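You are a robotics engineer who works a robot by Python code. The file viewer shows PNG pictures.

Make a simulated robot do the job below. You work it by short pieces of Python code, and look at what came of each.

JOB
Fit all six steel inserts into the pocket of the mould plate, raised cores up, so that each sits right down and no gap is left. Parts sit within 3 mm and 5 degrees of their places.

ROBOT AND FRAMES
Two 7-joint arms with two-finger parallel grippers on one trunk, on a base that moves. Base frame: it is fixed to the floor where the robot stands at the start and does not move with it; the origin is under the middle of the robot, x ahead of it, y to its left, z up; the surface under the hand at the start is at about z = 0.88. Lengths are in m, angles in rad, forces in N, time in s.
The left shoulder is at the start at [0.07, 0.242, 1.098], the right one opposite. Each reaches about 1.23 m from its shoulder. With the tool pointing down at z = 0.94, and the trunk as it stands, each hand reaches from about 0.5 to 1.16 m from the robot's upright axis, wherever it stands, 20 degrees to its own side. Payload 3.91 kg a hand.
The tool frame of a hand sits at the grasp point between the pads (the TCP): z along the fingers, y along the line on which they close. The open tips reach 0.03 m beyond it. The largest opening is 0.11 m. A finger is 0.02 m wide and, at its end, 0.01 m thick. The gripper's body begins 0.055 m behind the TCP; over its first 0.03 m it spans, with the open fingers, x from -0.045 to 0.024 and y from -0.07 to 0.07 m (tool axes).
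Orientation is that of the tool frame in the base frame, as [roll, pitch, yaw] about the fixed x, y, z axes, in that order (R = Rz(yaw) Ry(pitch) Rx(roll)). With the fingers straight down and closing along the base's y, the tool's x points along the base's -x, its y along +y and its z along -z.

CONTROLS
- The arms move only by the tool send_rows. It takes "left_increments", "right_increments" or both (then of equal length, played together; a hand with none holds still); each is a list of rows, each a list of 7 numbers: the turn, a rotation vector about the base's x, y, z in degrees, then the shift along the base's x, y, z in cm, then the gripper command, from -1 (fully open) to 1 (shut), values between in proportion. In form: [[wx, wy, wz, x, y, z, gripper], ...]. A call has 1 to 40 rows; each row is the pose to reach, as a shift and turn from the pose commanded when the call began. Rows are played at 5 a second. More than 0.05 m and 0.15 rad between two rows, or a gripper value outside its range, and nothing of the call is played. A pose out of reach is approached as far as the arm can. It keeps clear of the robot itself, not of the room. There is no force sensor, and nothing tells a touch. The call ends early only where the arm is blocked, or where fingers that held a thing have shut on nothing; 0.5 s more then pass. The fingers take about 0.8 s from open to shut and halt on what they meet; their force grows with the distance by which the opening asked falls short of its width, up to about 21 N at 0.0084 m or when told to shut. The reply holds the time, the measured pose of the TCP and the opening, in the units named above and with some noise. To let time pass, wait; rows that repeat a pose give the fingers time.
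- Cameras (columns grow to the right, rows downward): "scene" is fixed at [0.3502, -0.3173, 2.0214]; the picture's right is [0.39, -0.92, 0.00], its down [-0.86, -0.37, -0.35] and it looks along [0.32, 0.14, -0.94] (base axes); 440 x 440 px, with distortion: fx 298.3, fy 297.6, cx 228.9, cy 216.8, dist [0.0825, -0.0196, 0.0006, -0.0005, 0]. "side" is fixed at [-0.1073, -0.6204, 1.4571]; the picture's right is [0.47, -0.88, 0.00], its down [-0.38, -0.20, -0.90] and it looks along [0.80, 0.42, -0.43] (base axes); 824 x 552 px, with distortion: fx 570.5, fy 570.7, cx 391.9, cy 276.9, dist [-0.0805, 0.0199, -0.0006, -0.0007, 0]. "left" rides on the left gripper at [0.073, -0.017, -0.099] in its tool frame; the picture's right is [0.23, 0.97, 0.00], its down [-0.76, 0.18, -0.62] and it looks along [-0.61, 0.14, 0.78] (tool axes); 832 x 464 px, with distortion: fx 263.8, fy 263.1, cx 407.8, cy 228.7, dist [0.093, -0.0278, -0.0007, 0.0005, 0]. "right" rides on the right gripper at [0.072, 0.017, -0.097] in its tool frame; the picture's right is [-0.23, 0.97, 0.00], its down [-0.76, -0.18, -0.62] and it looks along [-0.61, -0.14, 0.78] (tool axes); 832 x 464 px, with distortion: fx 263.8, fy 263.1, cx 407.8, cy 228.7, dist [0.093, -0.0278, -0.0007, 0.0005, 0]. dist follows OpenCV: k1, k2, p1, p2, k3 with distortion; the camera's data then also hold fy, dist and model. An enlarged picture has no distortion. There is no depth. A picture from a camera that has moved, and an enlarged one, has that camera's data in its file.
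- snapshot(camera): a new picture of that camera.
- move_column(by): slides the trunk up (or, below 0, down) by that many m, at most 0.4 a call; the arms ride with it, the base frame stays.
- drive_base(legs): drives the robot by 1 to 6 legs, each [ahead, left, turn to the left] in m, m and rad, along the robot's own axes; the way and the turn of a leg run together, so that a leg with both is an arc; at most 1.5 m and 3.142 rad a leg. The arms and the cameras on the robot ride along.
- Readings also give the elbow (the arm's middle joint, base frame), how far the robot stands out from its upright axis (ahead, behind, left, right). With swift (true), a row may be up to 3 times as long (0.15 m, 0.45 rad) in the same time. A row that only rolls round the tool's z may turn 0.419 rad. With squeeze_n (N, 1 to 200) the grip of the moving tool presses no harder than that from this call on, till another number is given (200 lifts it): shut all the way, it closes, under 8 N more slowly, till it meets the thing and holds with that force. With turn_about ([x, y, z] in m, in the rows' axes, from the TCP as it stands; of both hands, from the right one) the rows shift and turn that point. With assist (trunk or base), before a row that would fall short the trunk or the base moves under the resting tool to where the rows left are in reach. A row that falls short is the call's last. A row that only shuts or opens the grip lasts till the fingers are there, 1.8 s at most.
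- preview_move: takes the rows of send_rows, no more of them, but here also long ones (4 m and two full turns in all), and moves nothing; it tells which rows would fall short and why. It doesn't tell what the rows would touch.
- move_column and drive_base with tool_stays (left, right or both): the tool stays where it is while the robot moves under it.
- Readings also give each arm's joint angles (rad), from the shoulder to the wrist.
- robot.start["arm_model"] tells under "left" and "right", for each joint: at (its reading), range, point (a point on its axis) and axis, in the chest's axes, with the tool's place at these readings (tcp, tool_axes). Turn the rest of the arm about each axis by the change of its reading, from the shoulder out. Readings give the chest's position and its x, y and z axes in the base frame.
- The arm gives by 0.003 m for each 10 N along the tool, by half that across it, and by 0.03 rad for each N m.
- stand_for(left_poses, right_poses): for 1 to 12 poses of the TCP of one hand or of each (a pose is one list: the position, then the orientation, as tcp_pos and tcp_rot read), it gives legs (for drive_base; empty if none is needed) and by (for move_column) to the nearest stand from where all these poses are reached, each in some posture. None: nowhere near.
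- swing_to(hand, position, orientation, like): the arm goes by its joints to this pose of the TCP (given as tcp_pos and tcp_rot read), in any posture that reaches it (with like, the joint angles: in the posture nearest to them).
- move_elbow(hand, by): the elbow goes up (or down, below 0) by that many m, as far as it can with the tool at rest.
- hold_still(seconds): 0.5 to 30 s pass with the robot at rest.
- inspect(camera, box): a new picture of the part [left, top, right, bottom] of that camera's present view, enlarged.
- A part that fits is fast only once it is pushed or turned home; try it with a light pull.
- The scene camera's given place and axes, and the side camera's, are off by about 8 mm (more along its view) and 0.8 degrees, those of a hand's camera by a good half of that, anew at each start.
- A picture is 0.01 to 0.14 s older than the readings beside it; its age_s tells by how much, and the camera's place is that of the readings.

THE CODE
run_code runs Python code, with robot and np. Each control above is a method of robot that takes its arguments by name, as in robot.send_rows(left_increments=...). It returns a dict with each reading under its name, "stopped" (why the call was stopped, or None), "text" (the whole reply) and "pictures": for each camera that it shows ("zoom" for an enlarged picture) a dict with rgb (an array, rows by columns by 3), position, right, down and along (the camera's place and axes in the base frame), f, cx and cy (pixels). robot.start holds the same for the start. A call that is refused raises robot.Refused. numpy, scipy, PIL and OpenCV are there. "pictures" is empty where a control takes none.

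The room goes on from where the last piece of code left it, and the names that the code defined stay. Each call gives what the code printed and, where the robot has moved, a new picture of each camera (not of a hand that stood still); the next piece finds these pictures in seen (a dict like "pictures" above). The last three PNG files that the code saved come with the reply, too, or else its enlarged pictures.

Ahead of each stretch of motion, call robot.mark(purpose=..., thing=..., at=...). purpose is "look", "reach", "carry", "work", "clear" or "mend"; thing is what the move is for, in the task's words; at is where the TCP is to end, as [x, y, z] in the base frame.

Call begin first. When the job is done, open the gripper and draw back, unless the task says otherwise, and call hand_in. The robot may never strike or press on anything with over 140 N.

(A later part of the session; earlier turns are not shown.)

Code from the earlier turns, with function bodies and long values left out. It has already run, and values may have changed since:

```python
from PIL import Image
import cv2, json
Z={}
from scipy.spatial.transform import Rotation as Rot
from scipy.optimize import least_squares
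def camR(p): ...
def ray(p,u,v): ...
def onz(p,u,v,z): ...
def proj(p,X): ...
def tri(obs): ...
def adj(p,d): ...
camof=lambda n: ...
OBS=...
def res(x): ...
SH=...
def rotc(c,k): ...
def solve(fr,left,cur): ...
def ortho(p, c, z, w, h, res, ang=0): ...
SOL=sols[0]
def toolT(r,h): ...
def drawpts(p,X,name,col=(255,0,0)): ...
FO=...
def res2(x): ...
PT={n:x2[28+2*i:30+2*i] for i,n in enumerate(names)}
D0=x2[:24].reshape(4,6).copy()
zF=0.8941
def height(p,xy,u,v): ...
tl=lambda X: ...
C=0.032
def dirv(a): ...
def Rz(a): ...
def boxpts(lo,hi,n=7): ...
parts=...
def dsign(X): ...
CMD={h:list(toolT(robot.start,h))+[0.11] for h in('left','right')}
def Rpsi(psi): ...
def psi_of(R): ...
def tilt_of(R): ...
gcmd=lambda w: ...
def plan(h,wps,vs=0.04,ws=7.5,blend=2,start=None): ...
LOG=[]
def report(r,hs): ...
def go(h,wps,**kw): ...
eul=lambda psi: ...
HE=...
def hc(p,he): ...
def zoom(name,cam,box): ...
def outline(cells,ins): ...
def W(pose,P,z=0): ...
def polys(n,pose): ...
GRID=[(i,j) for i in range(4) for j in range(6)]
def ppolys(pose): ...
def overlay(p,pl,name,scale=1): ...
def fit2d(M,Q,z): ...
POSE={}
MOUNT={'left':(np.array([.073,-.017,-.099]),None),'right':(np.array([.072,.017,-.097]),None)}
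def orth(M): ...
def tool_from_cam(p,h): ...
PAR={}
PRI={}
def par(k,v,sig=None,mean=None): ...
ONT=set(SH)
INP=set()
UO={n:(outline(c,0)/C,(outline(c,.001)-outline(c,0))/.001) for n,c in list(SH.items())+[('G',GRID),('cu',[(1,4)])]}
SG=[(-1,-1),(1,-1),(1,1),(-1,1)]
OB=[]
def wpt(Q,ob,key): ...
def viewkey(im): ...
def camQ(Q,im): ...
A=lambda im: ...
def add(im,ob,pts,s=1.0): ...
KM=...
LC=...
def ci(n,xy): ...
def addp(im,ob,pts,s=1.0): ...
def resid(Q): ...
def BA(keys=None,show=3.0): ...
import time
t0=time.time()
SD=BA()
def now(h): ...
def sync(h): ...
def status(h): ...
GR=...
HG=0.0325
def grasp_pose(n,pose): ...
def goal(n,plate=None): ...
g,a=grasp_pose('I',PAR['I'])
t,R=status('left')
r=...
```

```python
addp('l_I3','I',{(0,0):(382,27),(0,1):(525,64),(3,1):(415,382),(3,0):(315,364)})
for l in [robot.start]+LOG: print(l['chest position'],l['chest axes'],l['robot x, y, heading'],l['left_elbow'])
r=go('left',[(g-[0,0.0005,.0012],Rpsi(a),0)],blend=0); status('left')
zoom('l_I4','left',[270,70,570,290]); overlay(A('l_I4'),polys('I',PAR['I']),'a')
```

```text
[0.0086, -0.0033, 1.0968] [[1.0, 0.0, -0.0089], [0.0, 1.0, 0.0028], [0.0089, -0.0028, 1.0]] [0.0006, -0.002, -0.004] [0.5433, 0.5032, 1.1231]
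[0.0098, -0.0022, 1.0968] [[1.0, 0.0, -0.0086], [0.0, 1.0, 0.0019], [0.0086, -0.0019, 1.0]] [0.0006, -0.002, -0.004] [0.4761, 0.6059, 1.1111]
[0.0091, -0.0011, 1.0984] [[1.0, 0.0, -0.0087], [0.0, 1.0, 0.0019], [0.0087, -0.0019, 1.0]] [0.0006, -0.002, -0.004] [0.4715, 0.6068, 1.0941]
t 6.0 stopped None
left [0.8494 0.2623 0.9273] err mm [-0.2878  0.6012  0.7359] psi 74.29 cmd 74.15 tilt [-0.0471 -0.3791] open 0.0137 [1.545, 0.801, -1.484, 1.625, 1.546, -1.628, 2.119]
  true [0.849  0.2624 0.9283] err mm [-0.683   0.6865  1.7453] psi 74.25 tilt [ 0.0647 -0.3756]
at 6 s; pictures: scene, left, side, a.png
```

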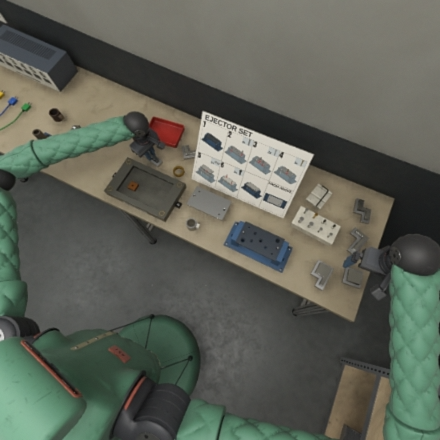

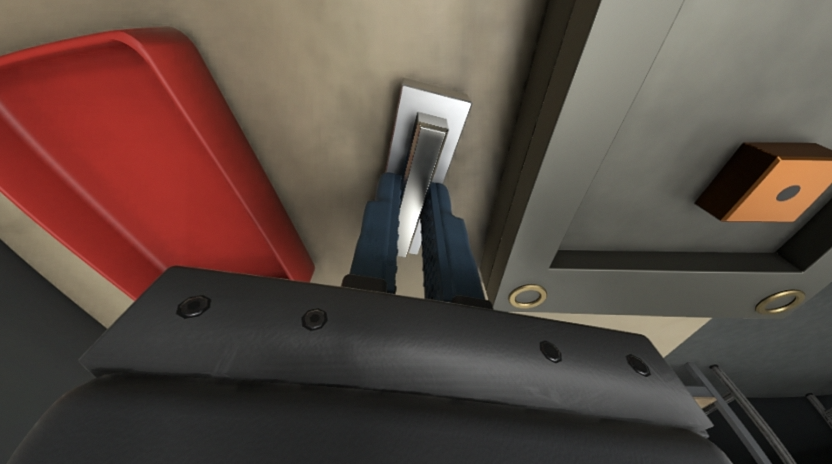

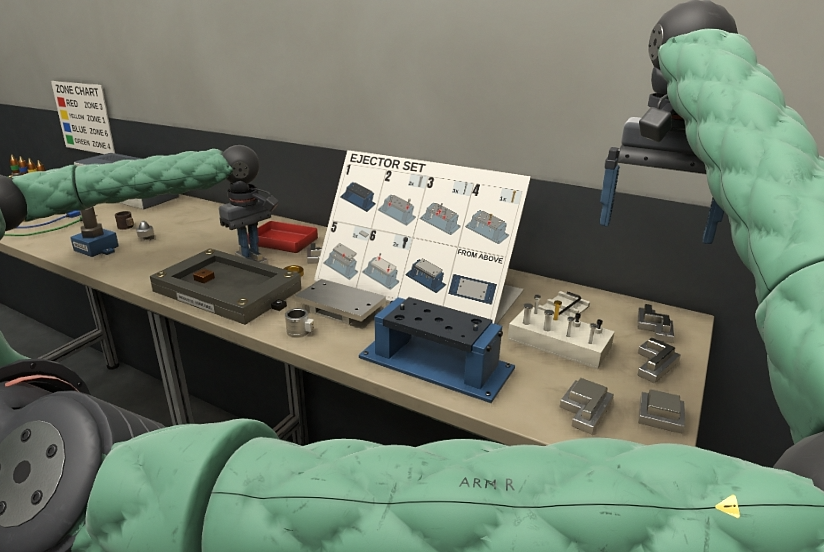

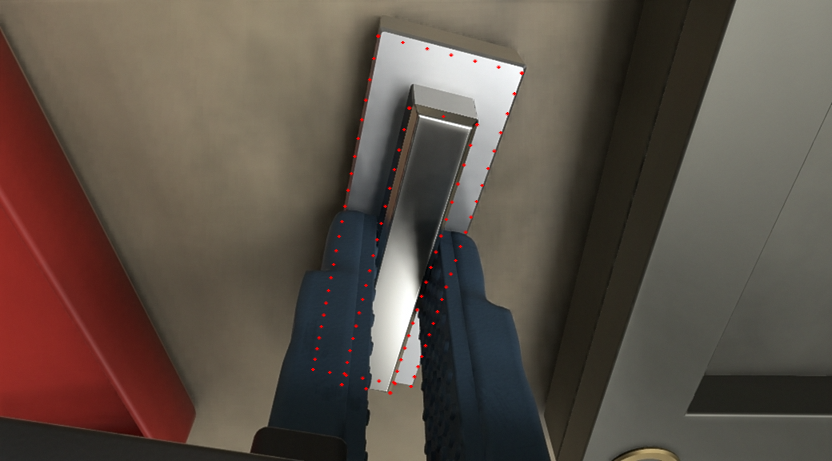

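```python
def add(im,ob,pts,s=1.0):
    if camof(im)>=2 and viewkey(im) not in PAR: par(viewkey(im),np.zeros(6),[.0007]*3+[.0015]*3)
    for key,(u,v) in pts.items(): OB.append((im,ob,key,u,v,s))
for k in PAR:
    if k[0]=='v': PRI[k]=(np.zeros(6),np.array([.0007]*3+[.0015]*3))
wrap=lambda a:(a+180)%360-180
gq,aq=grasp_pose('I',goal('I')); print(gq,aq)
off=Rz(PAR['plate'][3])@[-.0015,.0015,0]
robot.mark(purpose='carry',thing='straight steel insert',at=gq.tolist())
r=go('left',[(g+[0,0,.065],Rpsi(a),0,.025),(gq+off+[0,0,.05],Rpsi(aq),0),(gq+off+[0,0,.020],Rpsi(aq),0,.015)]); status('left')
```

```text
[0.7177 0.1296 0.9502] -2.6939439667217244
t 9.7 stopped stopped in row 17 (left hand): the held thing left the tool; the commanded pose is now the measured one
left [0.7178 0.1309 0.9723] err mm [ 1.5607 -0.2523  2.107 ] psi -2.38 cmd -2.69 tilt [-0.084   0.1755] open 0.0 [1.573, 0.744, -1.438, 1.939, 1.618, -1.689, 1.157]
clock: 9.7
left_tcp_pos: [0.7178, 0.1309, 0.9723]
left_tcp_rot: [-3.14, -0.003, 3.1]
left_opening: 0.0
left_joint angles: [1.573, 0.744, -1.438, 1.939, 1.618, -1.689, 1.157]
left_elbow: [0.4921, 0.5842, 1.1052]
right_tcp_pos: [0.6278, -0.6067, 1.2228]
right_tcp_rot: [3.14, -0.005, -3.141]
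right_opening: 0.1099
right_joint angles: [2.258, 1.339, -1.756, 1.737, 1.815, -2.016, 0.44]
right_elbow: [0.1958, -0.7602, 1.1951]
left joints allow a turn about the tool's z of: [4.014, -1.745]
trunk travel left (down, up): [-0.544, 0.396]
robot x, y, heading: [0.0006, -0.002, -0.004]
stands out: [0.773, 0.27, 0.662, 0.843]
chest position: [0.0088, -0.0016, 1.0982]
chest axes: [[1.0, 0.0001, -0.0083], [0.0, 1.0, 0.0023], [0.0083, -0.0023, 1.0]]
stopped in row 17 (left hand): the held thing left the tool; the commanded pose is now the measured one
  true [0.7167 0.1316 0.972 ] err mm [0.42   0.4786 1.8055] psi -2.28 tilt [-0.1425  0.2082]
at 10 s; pictures: scene, left, side
```

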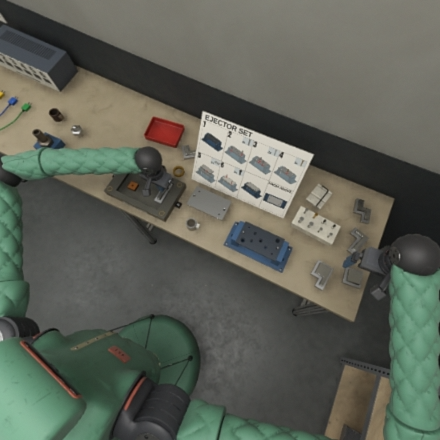

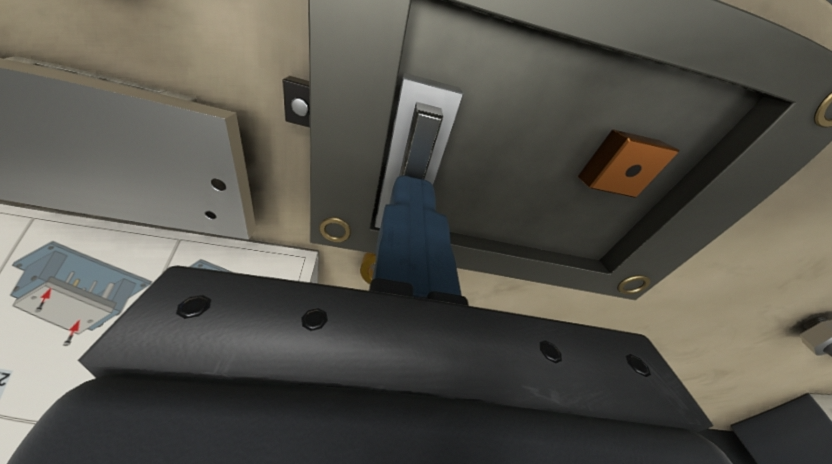

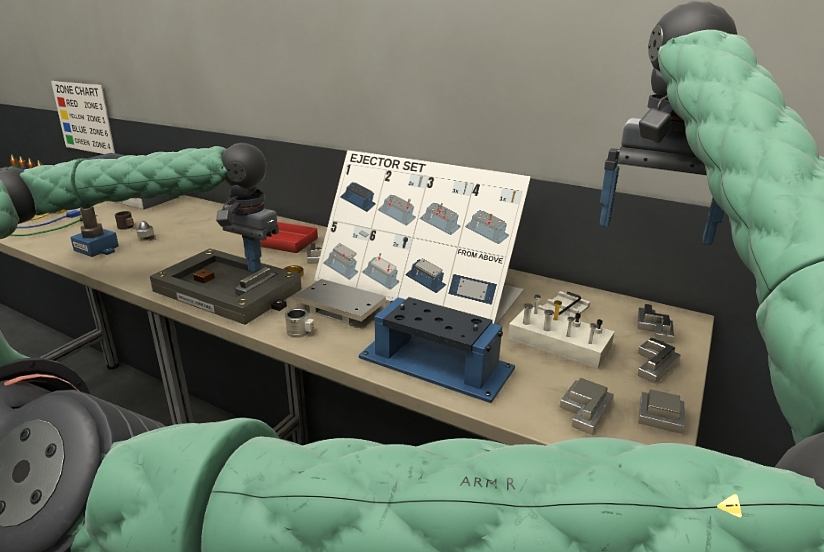

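```python
zoom('l_I5','left',[290,55,590,265]); overlay(A('l_I5'),polys('I',goal('I'))+ppolys(PAR['plate']),'a')
zoom('l_I6','left',[400,0,832,310]); overlay(A('l_I6'),[],'b')
zoom('sd_I5','side',[200,225,320,315]); overlay(A('sd_I5'),polys('I',goal('I')),'c')
```

```text
at 10 s; pictures: a.png, b.png, c.png
```

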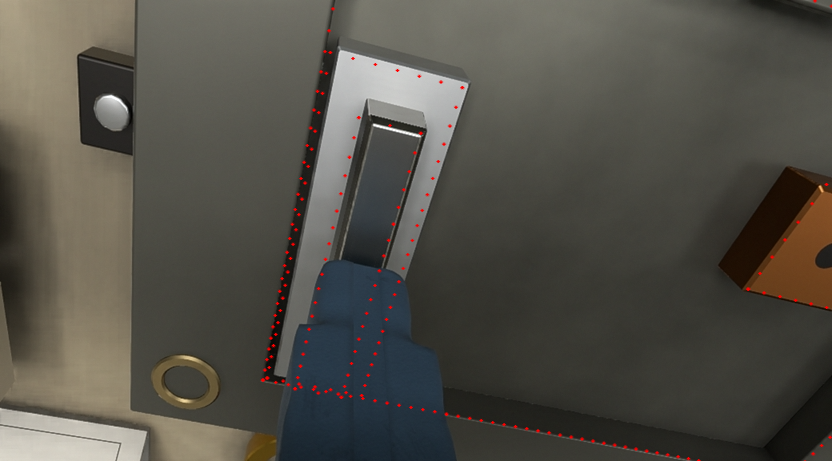

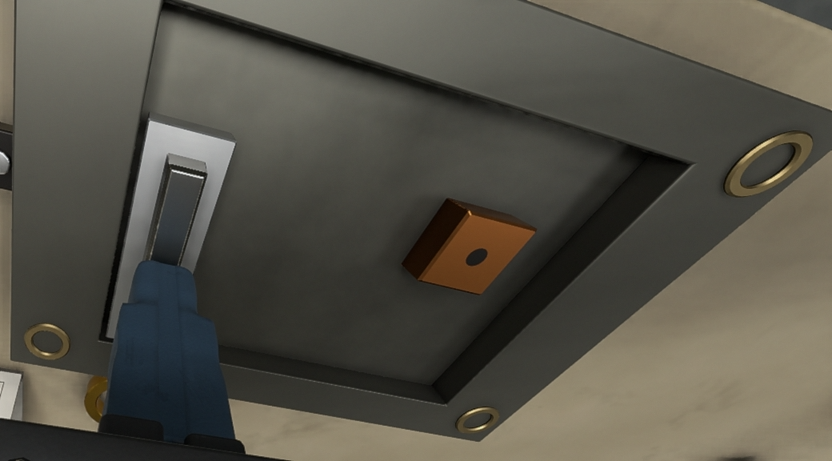

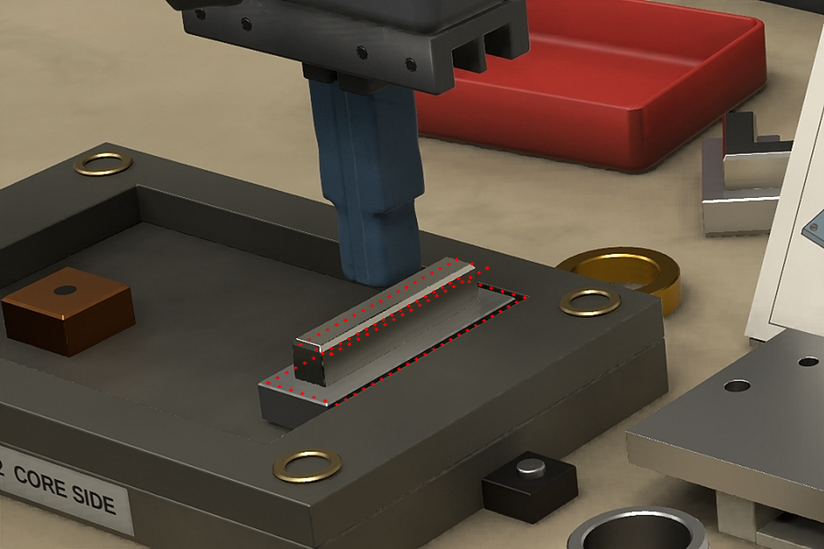

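```python
par('zin',0,.001); par('I2',goal('I'),[.02,.02,.02,5]); INP.add('I2')
addp('l_I5','I2',{(0,0):(338,48),(0,1):(469,83),(3,0):(274,376)})
add('l_I5','plate',{('p',1):(262,380),('r',1):(185,382),('c',1):(745,290),('c',0):(823,187)})
add('l_I6','plate',{('p',1):(99,338),('p',2):(447,404),('p',3):(695,164),('d',0):(477,257.5),('c',0):(469,212),('c',1):(418,280),('c',2):(481,294),('c',3):(536,230),('r',1):(46.5,341.5),('r',2):(477.5,420.5),('r',3):(768,165)})
addp('sd_I5','I2',{(0,0):(328,407),(0,1):(258,385),(3,0):(517,298)},1.5)
add('sd_I5','plate',{('p',2):(136,185),('r',2):(103,162.5),('r',1):(590,301.5),('r',0):(307,464.5),('d',0):(65,290.5)})
SD=BA()
for k in PAR: print(k,PAR[k],SD[k])
def rel(n,pose,plate=None):
    plate=PAR['plate'] if plate is None else plate
    G=goal(n,plate); o=outline(SH[n],0); d=(W(pose,o)-W(G,o))@Rz(plate[3])*1000
    print(n,'off mm',d.mean(0).round(2),'yaw',round(wrap(pose[3]-G[3]),2),'corner z',d[:,2].round(1)); return d
rel('I',PAR['I2'])
t,R=now('left'); print(proj(A('sd_I5'),np.array([[.01,0,.03],[.01,.01,.03],[-.01,-.01,.03]])@R.T+t))
Image.fromarray(cv2.resize(Z['l_I4']['rgb'][60:420,270:560],None,fx=3,fy=3,interpolation=cv2.INTER_CUBIC)).save('a.png')
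```

```text
rms 0.7060872340631162
  bad sc_right P 5 [ 0.5804 -2.9853]
c0 [-0.0023  0.0031  0.0064 -0.0054  0.0014  0.0042] [0.0045 0.0038 0.0042 0.0026 0.0038 0.0016]
c1 [ 0.0083 -0.0003 -0.0044 -0.0036  0.0068 -0.0023] [0.0026 0.0015 0.0016 0.0012 0.002  0.002 ]
c2 [-0.001  -0.0032  0.0031 -0.0046 -0.0054 -0.0009] [0.0004 0.0005 0.0008 0.0026 0.0022 0.0016]
c3 [ 0.002  -0.0044 -0.0127  0.0031  0.0077 -0.0021] [0.0006 0.0006 0.001  0.0032 0.0037 0.0021]
k0 [-0.0014  0.0012  0.0003] [0.0035 0.002  0.0019]
k1 [ 0.0019 -0.0008 -0.0003] [0.0028 0.0017 0.0019]
k2 [0.0032 0.0007 0.0003] [0.003  0.0017 0.0018]
k3 [-0.0002 -0.0004 -0.0002] [0.0033 0.0019 0.0019]
C [0.032] [0.0001]
g [0.0005] [0.0001]
gp [0.0005] [0.0002]
cu [0.0008 0.0003] [0.0001 0.0002]
ring [0.0701 0.1202 0.0017] [0.0002 0.0002 0.0002]
out [0.0879 0.1375] [0.0003 0.0004]
fin [0.0099 0.0007 0.03  ] [0.0002 0.0002 0.0003]
plate [ 0.6369  0.1171  0.9181 -2.687 ] [0.0005 0.0005 0.0006 0.0962]
I [ 0.8518  0.2113  0.8958 74.2158] [0.0005 0.0005 0.0006 0.1493]
P [ 0.6027 -0.5827  0.8958 -8.9523] [0.0011 0.0005 0.0006 0.2093]
O [ 0.6652 -0.7048  0.8958  3.997 ] [0.0013 0.0007 0.0006 0.2788]
L [  0.7783  -0.6541   0.8958 -20.2808] [0.0013 0.0007 0.0007 0.2163]
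S [ 0.9267 -0.6727  0.8958  6.0944] [0.0015 0.0009 0.0007 0.2321]
V [  0.9015   0.134    0.8958 -54.6676] [0.0006 0.0006 0.0006 0.2666]
zF [0.8958] [0.0006]
v2_0.7555_0.1266_1.2420 [ 0.0006  0.0001 -0.0006 -0.0004 -0.0006  0.0005] [0.0006 0.0005 0.0006 0.0013 0.0014 0.0012]
v3_0.5564_-0.5898_1.3234 [ 0.0001  0.0003  0.0002  0.0006 -0.0002  0.0001] [0.0007 0.0007 0.0007 0.0014 0.0014 0.0014]
v2_0.8444_0.1877_1.0751 [-0.0003  0.0002  0.0006  0.0003  0.0009 -0.0004] [0.0005 0.0004 0.0004 0.0014 0.0014 0.0012]
v2_0.8460_0.1888_1.0287 [-0.0003  0.0002 -0.0003 -0.0002  0.0002 -0.0005] [0.0005 0.0004 0.0005 0.0014 0.0015 0.0014]
zin [-0.0004] [0.0004]
I2 [ 0.6674  0.1176  0.9177 -2.3691] [0.0005 0.0005 0.0007 0.2219]
v2_0.6434_0.1178_1.0713 [-0.0004  0.0003  0.0006 -0.0001 -0.0002  0.0005] [0.0005 0.0004 0.0004 0.0013 0.0014 0.0012]
I off mm [-1.71  2.21 -0.4 ] yaw 0.32 corner z [-0.4 -0.4 -0.4 -0.4]
[[364.4268 287.0646]
 [342.3924 280.7905]
 [426.5918 271.7338]]
at 10 s; pictures: a.png
```

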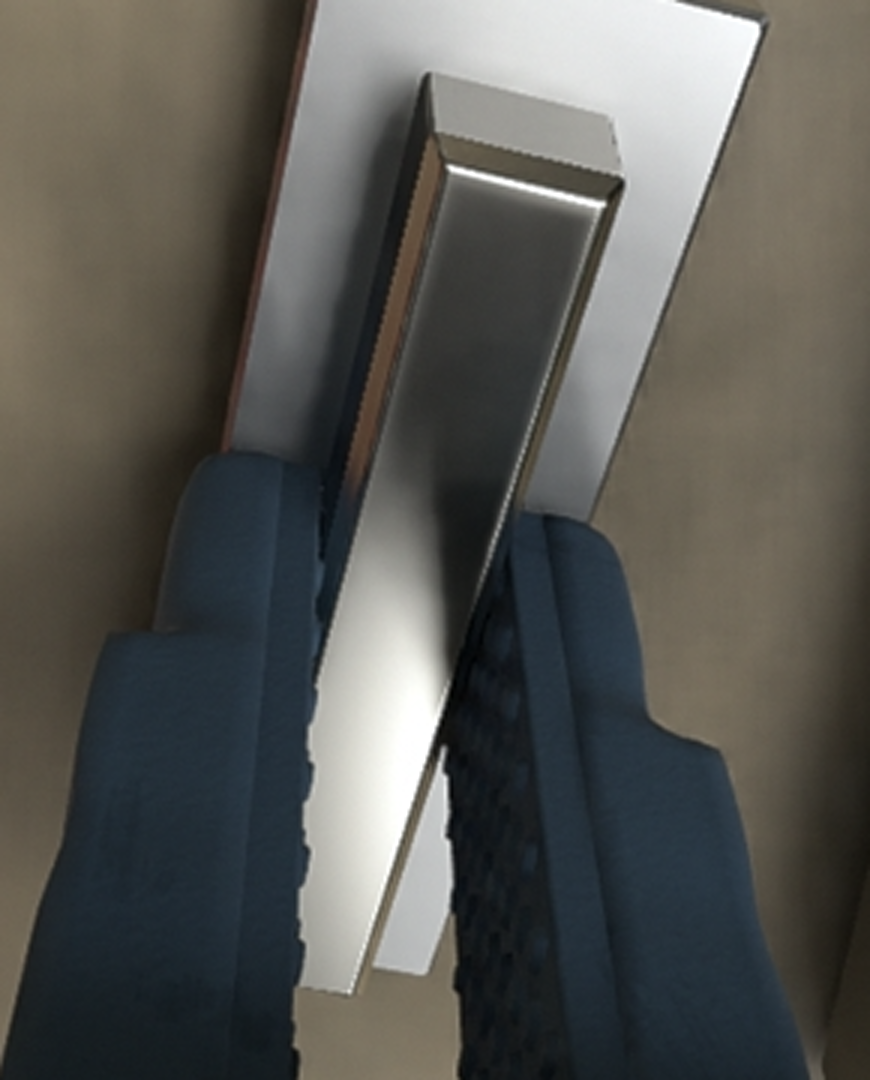

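```python
HG=0.0312
sync('left'); g,a=grasp_pose('I',PAR['I2'])
robot.mark(purpose='mend',thing='straight steel insert',at=g.tolist())
def grip(h,w,**kw):
    r=robot.send_rows(**{h+'_increments':[[0,0,0,0,0,0,gcmd(w)]]},**kw); CMD[h][2]=w; LOG.append(r); report(r,[h]); return r
grip('left',.028)
r=go('left',[(g,Rpsi(a),.028,.012)]); status('left')
zoom('l_I7','left',[300,70,560,270])
r=grip('left',0); status('left')
zoom('l_I8','left',[300,70,560,270]); overlay(A('l_I8'),polys('I',PAR['I2']),'a')
zoom('sd_I8','side',[215,235,305,305]); overlay(A('sd_I8'),[],'b')
```

```text
t 10.4 stopped None
left [0.7172 0.1314 0.972 ] err mm [ 0.5408 -0.2308  0.0015] psi -2.38 cmd -2.28 tilt [-0.022   0.2876] open 0.0279 [1.573, 0.744, -1.438, 1.939, 1.618, -1.689, 1.157]
t 11.5 stopped None
left [0.7168 0.1312 0.9499] err mm [ 0.7611 -0.4396  1.0245] psi -2.38 cmd -2.37 tilt [-0.022   0.2876] open 0.0279 [1.546, 0.745, -1.449, 1.943, 1.59, -1.672, 1.155]
  true [0.7164 0.1311 0.9504] err mm [ 0.3163 -0.4971  1.562 ] psi -2.35 tilt [-0.0278  0.2777]
t 12.3 stopped None
left [0.7172 0.1318 0.9487] err mm [ 1.1611  0.1604 -0.1755] psi -2.38 cmd -2.37 tilt [ 0.3154 -0.1278] open 0.0137 [1.548, 0.747, -1.45, 1.944, 1.581, -1.672, 1.155]
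  true [0.7164 0.1327 0.9509] err mm [0.3125 1.0485 1.9966] psi -2.34 tilt [ 0.3352 -0.3012]
at 12 s; pictures: scene, left, side, a.png, b.png
```

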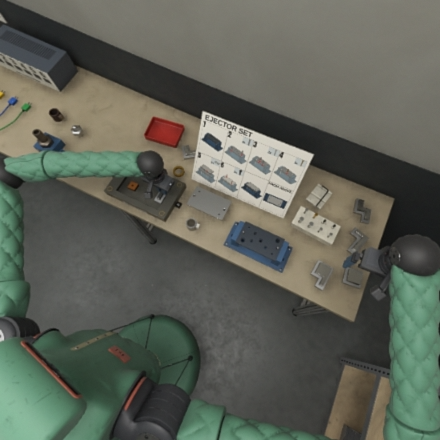

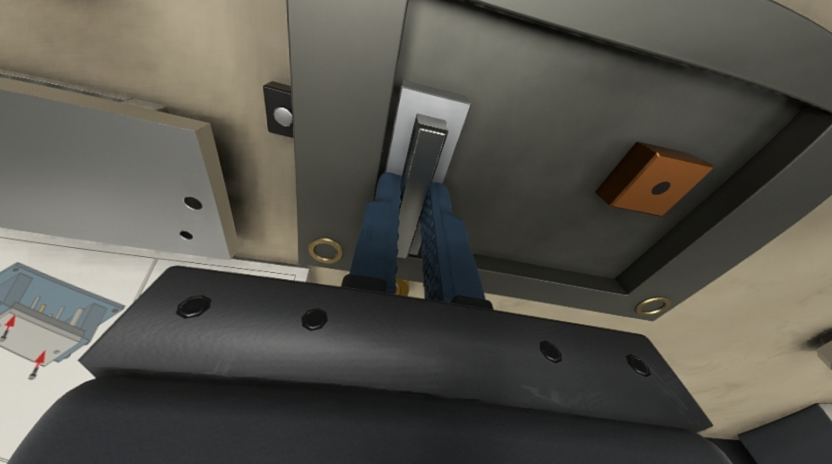

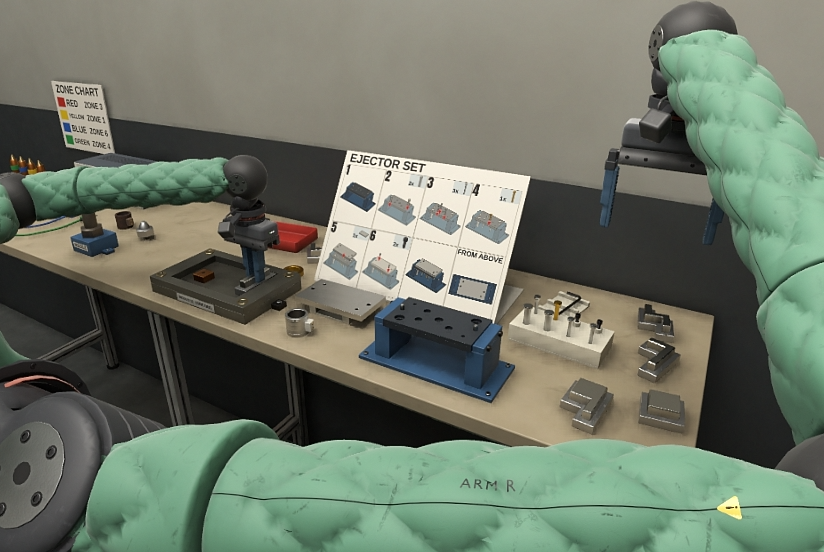

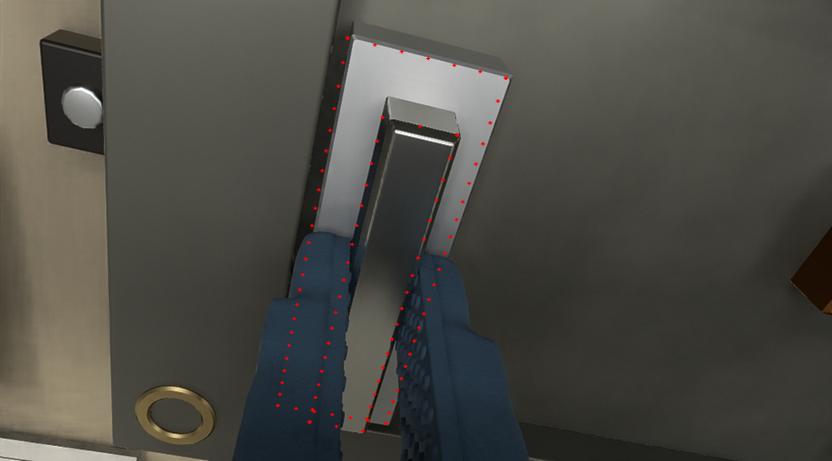

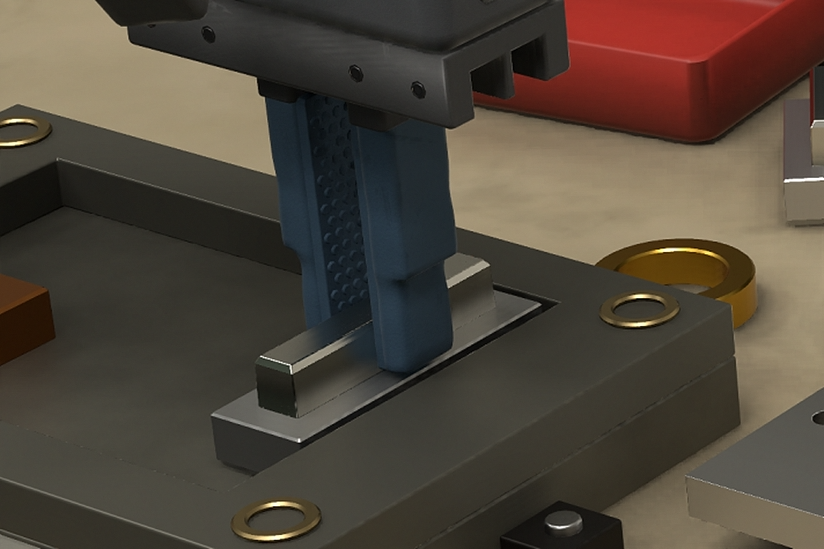

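```python
def track(a,b,pts,w=14,s=40):
    out=[]
    ga=cv2.cvtColor(Z[a]['rgb'],cv2.COLOR_RGB2GRAY); gb=cv2.copyMakeBorder(cv2.cvtColor(Z[b]['rgb'],cv2.COLOR_RGB2GRAY),s,s,s,s,cv2.BORDER_REPLICATE)
    for u,v in pts:
        m=cv2.matchTemplate(gb[v-w:v+w+2*s+1,u-w:u+w+2*s+1],ga[v-w:v+w+1,u-w:u+w+1],cv2.TM_CCOEFF_NORMED); j,i=np.unravel_index(m[1:-1,1:-1].argmax(),m[1:-1,1:-1].shape); j+=1;i+=1
        sub=lambda l,c,r:.5*(l-r)/(l-2*c+r)
        out.append([i-s+sub(*m[j,i-1:i+2]),j-s+sub(*m[j-1:j+2,i]),m[j,i]])
    return np.array(out).round(2)
tp=[(351,37),(511,77),(395,130),(453,143),(365,430),(80,108),(175,414)]
r=go('left',[(g+Rz(a)@[.0005,-.001,.008],Rpsi(a),0,.01)],blend=1); status('left')
zoom('l_I9','left',[300,70,560,270]); print(track('l_I8','l_I9',tp))
r=robot.hold_still(seconds=1.5); report(r,['left'])
zoom('l_I10','left',[300,70,560,270]); print(track('l_I9','l_I10',tp))
overlay(A('l_I10'),[],'a'); zoom('sd_I10','side',[215,235,305,305]); overlay(A('sd_I10'),[],'b')
```

```text
t 13.3 stopped None
left [0.7166 0.1295 0.956 ] err mm [ 0.1028 -1.1198 -0.8755] psi -2.38 cmd -2.37 tilt [ 0.2009 -0.1231] open 0.0137 [1.553, 0.742, -1.445, 1.943, 1.59, -1.679, 1.159]
  true [0.7173 0.1307 0.9567] err mm [ 0.755   0.065  -0.1829] psi -2.32 tilt [ 0.2082 -0.1871]
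[[  0.24   0.14   0.95]
 [  0.04   0.     1.  ]
 [  0.01  -0.07   0.96]
 [  0.03  -0.04   1.  ]
 [  0.04   0.04   0.94]
 [ 18.54  -8.54   0.98]
 [ 13.17 -17.08   0.93]]
t 14.8 stopped None
left [0.7166 0.1295 0.956 ] err mm [ 0.1028 -1.1198 -0.8755] psi -2.38 cmd -2.37 tilt [ 0.2009 -0.1231] open 0.0137 [1.553, 0.742, -1.445, 1.943, 1.59, -1.679, 1.159]
[[ 0.01  0.01  1.  ]
 [ 0.    0.02  1.  ]
 [ 0.05 -0.01  1.  ]
 [ 0.    0.    1.  ]
 [ 0.   -0.01  1.  ]
 [ 0.08  0.14  1.  ]
 [-0.12  0.07  1.  ]]
at 15 s; pictures: scene, left, side, a.png, b.png
```

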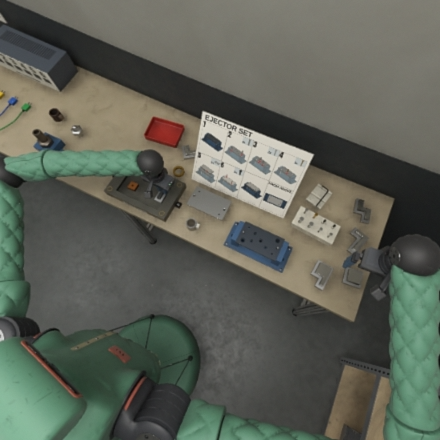

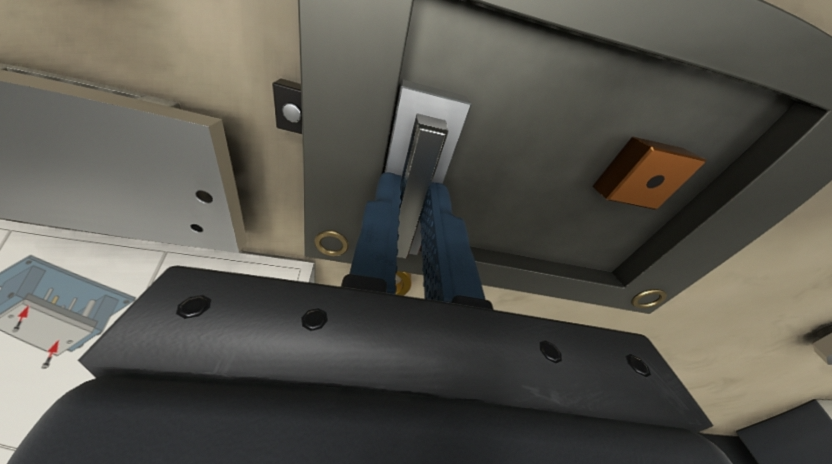

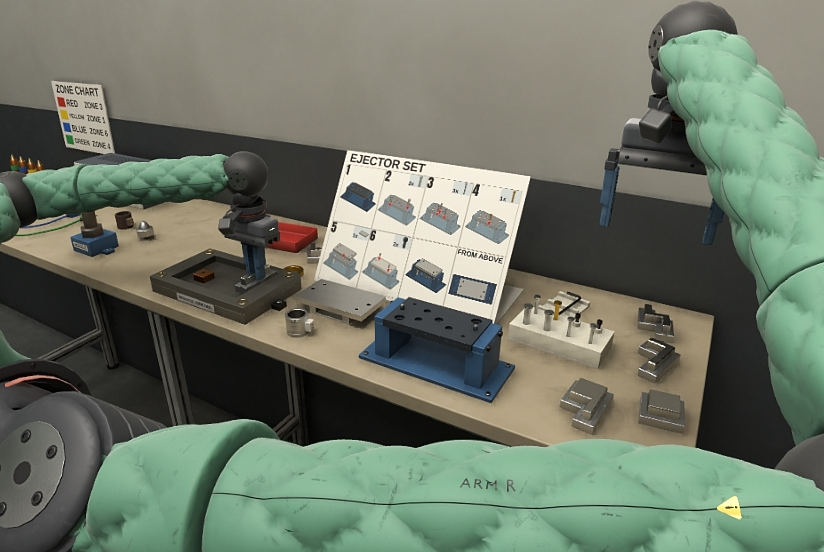

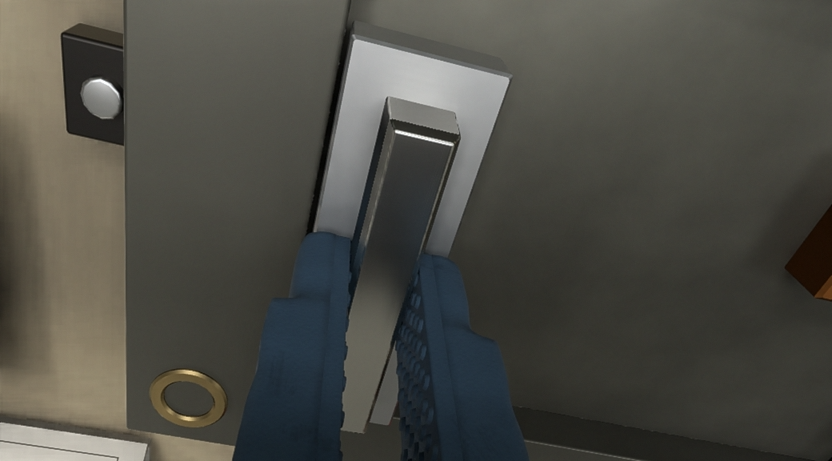

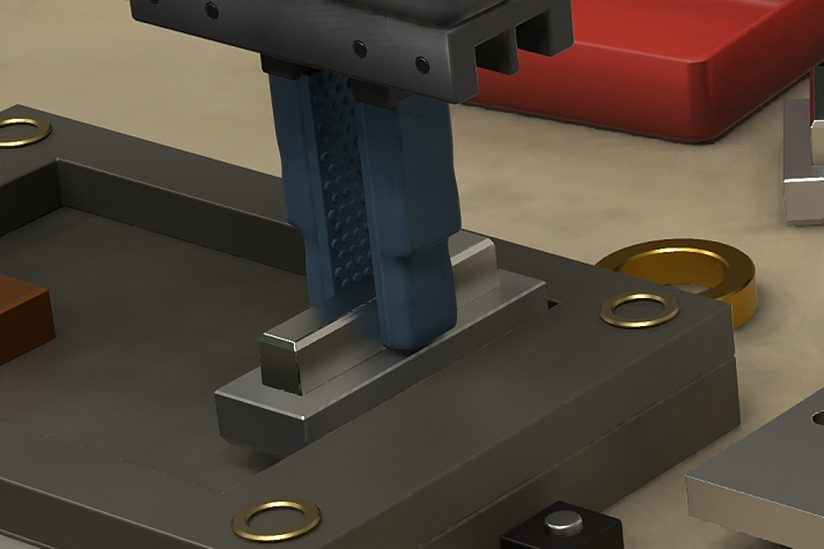

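```python
ap=PAR['plate'][3]
q=g+Rz(ap)@[.0024,-.0028,0]
r=go('left',[(q+[0,0,.003],Rpsi(ap),0,.005),(q,Rpsi(ap),0,.004)],blend=1); status('left')
zoom('l_I11','left',[300,70,560,270]); print(track('l_I10','l_I11',tp))
overlay(A('l_I11'),[],'a'); zoom('sd_I11','side',[215,235,305,305]); overlay(A('sd_I11'),[],'b')
```

```text
t 15.9 stopped None
left [0.7182 0.1281 0.95  ] err mm [-0.105  -0.6302  1.1245] psi -2.84 cmd -2.69 tilt [ 0.3144 -0.1303] open 0.0137 [1.546, 0.738, -1.449, 1.941, 1.58, -1.676, 1.152]
  true [0.7174 0.1286 0.9501] err mm [-0.9245 -0.1188  1.2315] psi -2.84 tilt [ 0.2596 -0.1902]
[[ 0.73  0.37  0.9 ]
 [-0.04  0.01  1.  ]
 [ 0.25 -0.04  0.97]
 [ 0.07 -0.04  1.  ]
 [-0.08 -0.04  0.96]
 [-4.79  7.81  0.99]
 [ 0.99 16.11  0.98]]
at 16 s; pictures: scene, left, side, a.png, b.png
```

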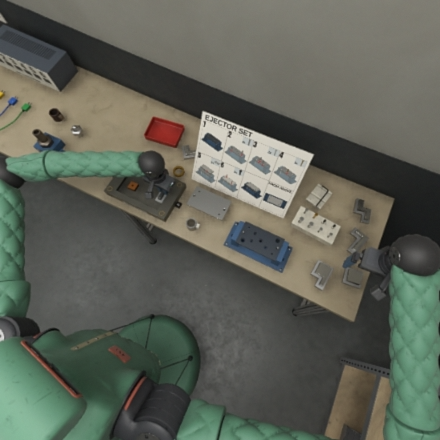

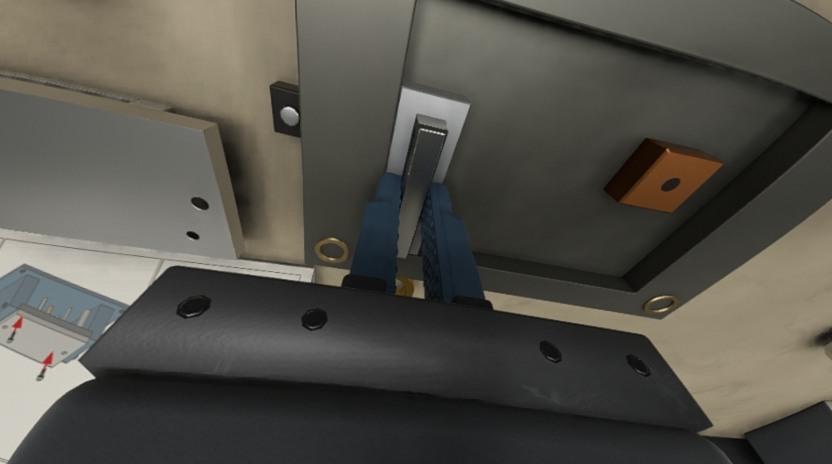

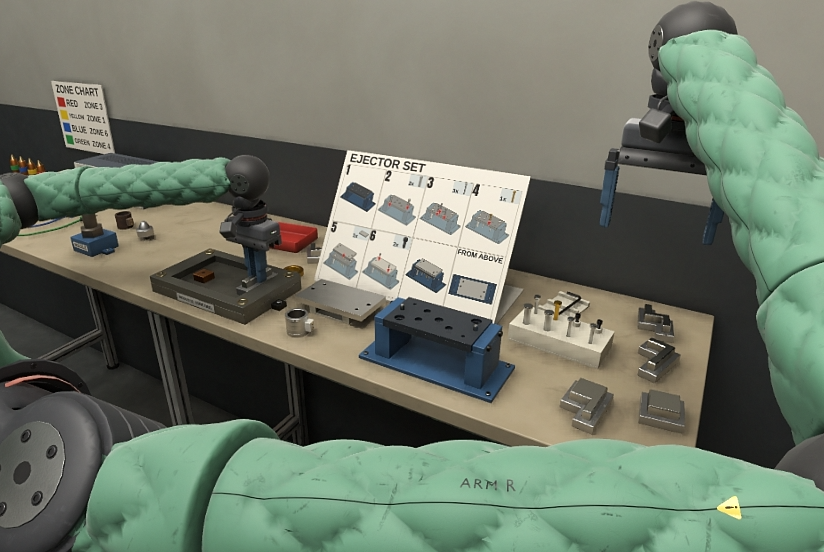

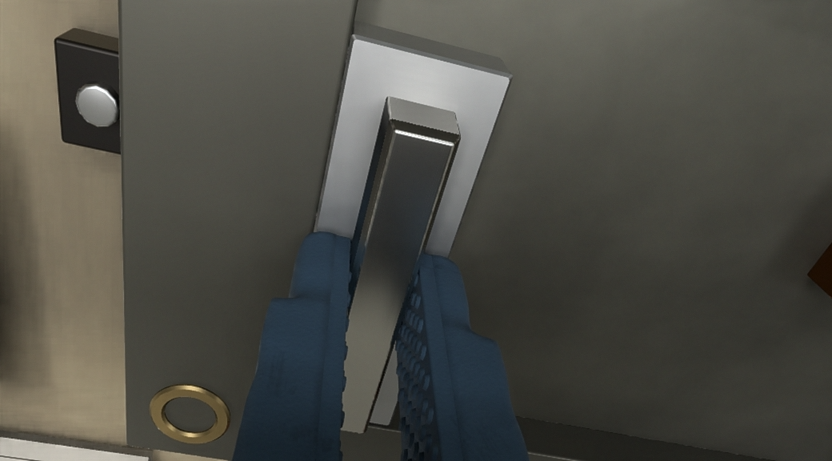

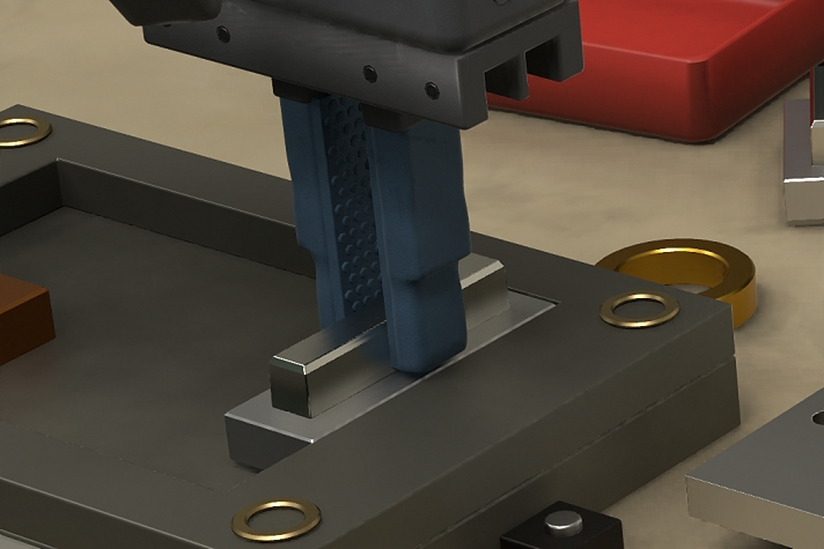

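```python
def clearance(h,wps,**kw):
    rows,_=plan(h,wps,**kw); p0,R0,_=CMD[h]; out={k:9 for k in parts}
    for r_ in rows:
        R=Rot.from_rotvec(np.radians(r_[:3])).as_matrix()@R0; t=p0+np.array(r_[3:6])/100
        for k,(P,rad) in parts.items():
            P=P*[1,-1,1] if h=='right' else P
            out[k]=min(out[k],round(float(dsign(P@R.T+t).min()-rad),3))
    print(len(rows),'rows, clearance',out); return min(out.values())
robot.mark(purpose='clear',thing='straight steel insert',at=(q+[0,0,.04]).tolist())
grip('left',.028)
g,a=grasp_pose('V',PAR['V']); print(g,a)
wp=[(q+[0,0,.045],Rpsi(ap),.028,.025),([.86,.17,.995],Rpsi(-40),.062),(g+[0,0,.045],Rpsi(a),.062,.03)]
if clearance('left',wp)>.018:
    robot.mark(purpose='reach',thing='V-shaped steel insert',at=g.tolist())
    r=go('left',wp); status('left')
    zoom('l_V1','left',[270,55,570,235]); overlay(A('l_V1'),polys('V',PAR['V']),'a')
```

```text
t 16.4 stopped None
left [0.7176 0.1275 0.9492] err mm [-0.705  -1.2302  0.3245] psi -2.84 cmd -2.69 tilt [ 0.0169 -0.345 ] open 0.0277 [1.543, 0.74, -1.447, 1.943, 1.58, -1.669, 1.15]
[0.938  0.1379 0.927 ] -54.66759587656565
12 rows, clearance {'house': 0.024, 'back': 0.024, 'cam': 0.123, 'ring': 0.029}
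t 19.3 stopped None
left [0.9387 0.139  0.9724] err mm [0.728  1.1427 0.4319] psi -54.75 cmd -54.67 tilt [-0.0546 -0.2205] open 0.0605 [1.58, 0.511, -1.449, 1.325, 1.541, -1.682, -0.145]
  true [0.9383 0.1385 0.9723] err mm [0.3506 0.6631 0.3024] psi -54.7 tilt [-0.0743 -0.2097]
at 19 s; pictures: scene, left, side, a.png
```

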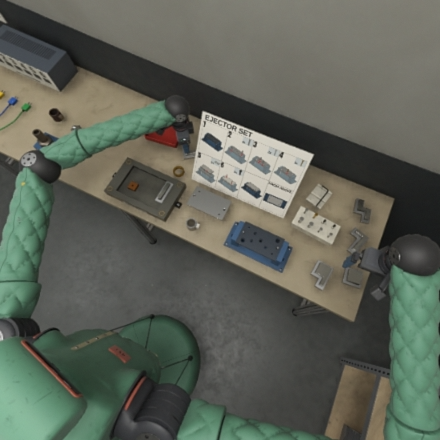

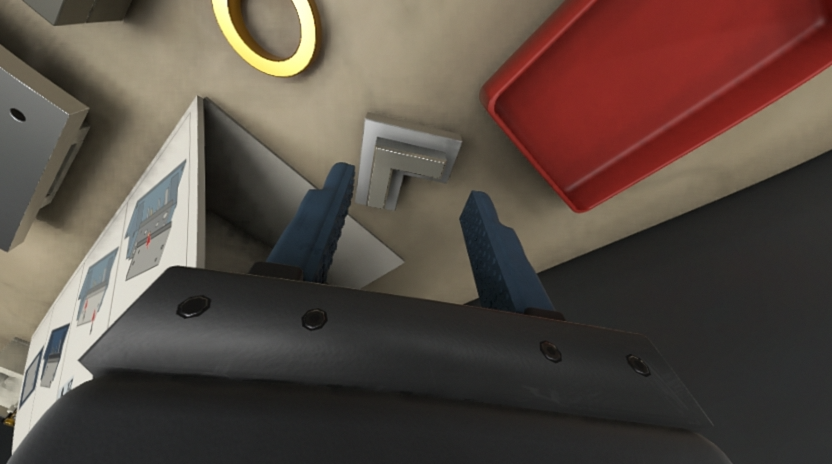

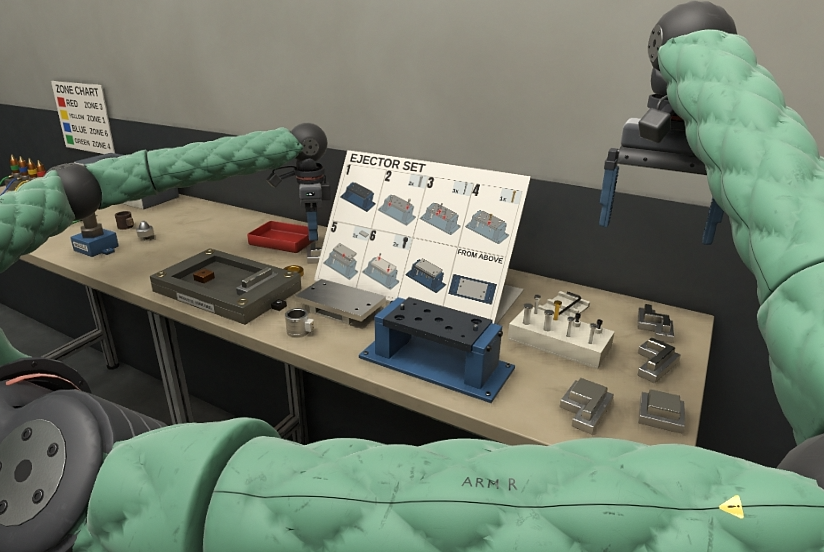

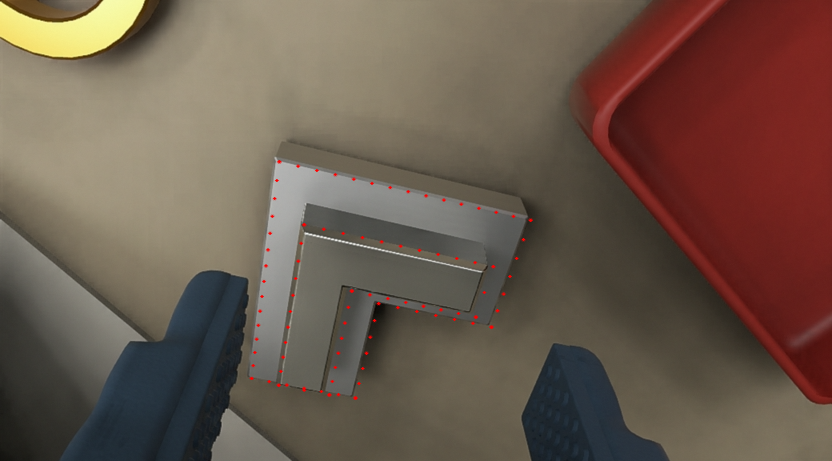

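```python
addp('l_V1','V',{(0,0):(276,157),(0,2):(527,217),(1,2):(489,324),(2,1):(353,396),(2,0):(248,377),(1,1):(376,302)})
BA(['V',viewkey('l_V1')]); g,a=grasp_pose('V',PAR['V']); print(g,a,PAR[viewkey('l_V1')])
g=g-[.0005,.0007,.0005]
r=go('left',[(g+[0,0,.02],Rpsi(a),.062,.02),(g,Rpsi(a),.062,.012)]); status('left')
r=grip('left',0); status('left')
BX=[290,85,570,275]
zoom('l_V2','left',BX); overlay(A('l_V2'),polys('V',PAR['V']),'a')
gq,aq=grasp_pose('V',goal('V')); aq=wrap(aq); print(gq,aq)
if abs(r['left_opening']-.0457)<.002:
    robot.mark(purpose='carry',thing='V-shaped steel insert',at=gq.tolist())
    r=go('left',[(g+[0,0,.012],Rpsi(a),0,.008)]); status('left')
    zoom('l_V3','left',BX); overlay(A('l_V3'),[],'b')
    tp=[tuple(int(c) for c in q_) for q_ in proj(A('l_V2'),polys('V',PAR['V'])[1]) if 15<q_[1]<440]
    print(tp,track('l_V2','l_V3',tp))
```

```text
rms 0.7068470156808128
  bad sc_right P 5 [ 0.5804 -2.9853]
[0.9379 0.1379 0.927 ] -54.63478711589581 [ 0.0009 -0.0001 -0.0002  0.0003 -0.0004  0.0001]
t 20.8 stopped None
left [0.9352 0.1368 0.9261] err mm [-2.2111 -0.3542 -0.3794] psi -54.87 cmd -54.63 tilt [0.0664 0.0052] open 0.0605 [1.529, 0.515, -1.456, 1.333, 1.51, -1.646, -0.141]
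  true [0.9366 0.1377 0.9261] err mm [-0.79    0.5441 -0.3702] psi -54.75 tilt [ 0.0589 -0.0617]
t 22.2 stopped None
left [0.935  0.1365 0.9261] err mm [-2.4111 -0.6542 -0.3794] psi -54.69 cmd -54.63 tilt [-0.2865 -0.0911] open 0.0458 [1.536, 0.518, -1.468, 1.337, 1.517, -1.635, -0.14]
  true [0.9377 0.1372 0.9265] err mm [ 0.2747  0.0008 -0.0033] psi -54.75 tilt [-0.139  -0.1582]
[0.6771 0.2896 0.9493] -92.68697539130812
t 23.2 stopped None
left [0.9388 0.137  0.9357] err mm [ 1.3889 -0.1542 -2.7794] psi -54.58 cmd -54.63 tilt [-0.2127  0.1013] open 0.045 [1.543, 0.515, -1.459, 1.33, 1.524, -1.648, -0.143]
  true [0.9383 0.1366 0.9364] err mm [ 0.86   -0.5221 -2.0554] psi -54.7 tilt [-0.2971 -0.0661]
[(272, 229), (245, 398), (304, 408), (329, 301), (475, 328), (497, 275)] [[  5.    11.91   0.84]
 [ -7.18  35.59   0.88]
 [  4.   -32.25   0.92]
 [  3.56 -30.95   0.91]
 [ -0.9  -38.71   0.84]
 [ -5.16 -30.03   0.93]]
at 23 s; pictures: scene, left, side, a.png, b.png
```

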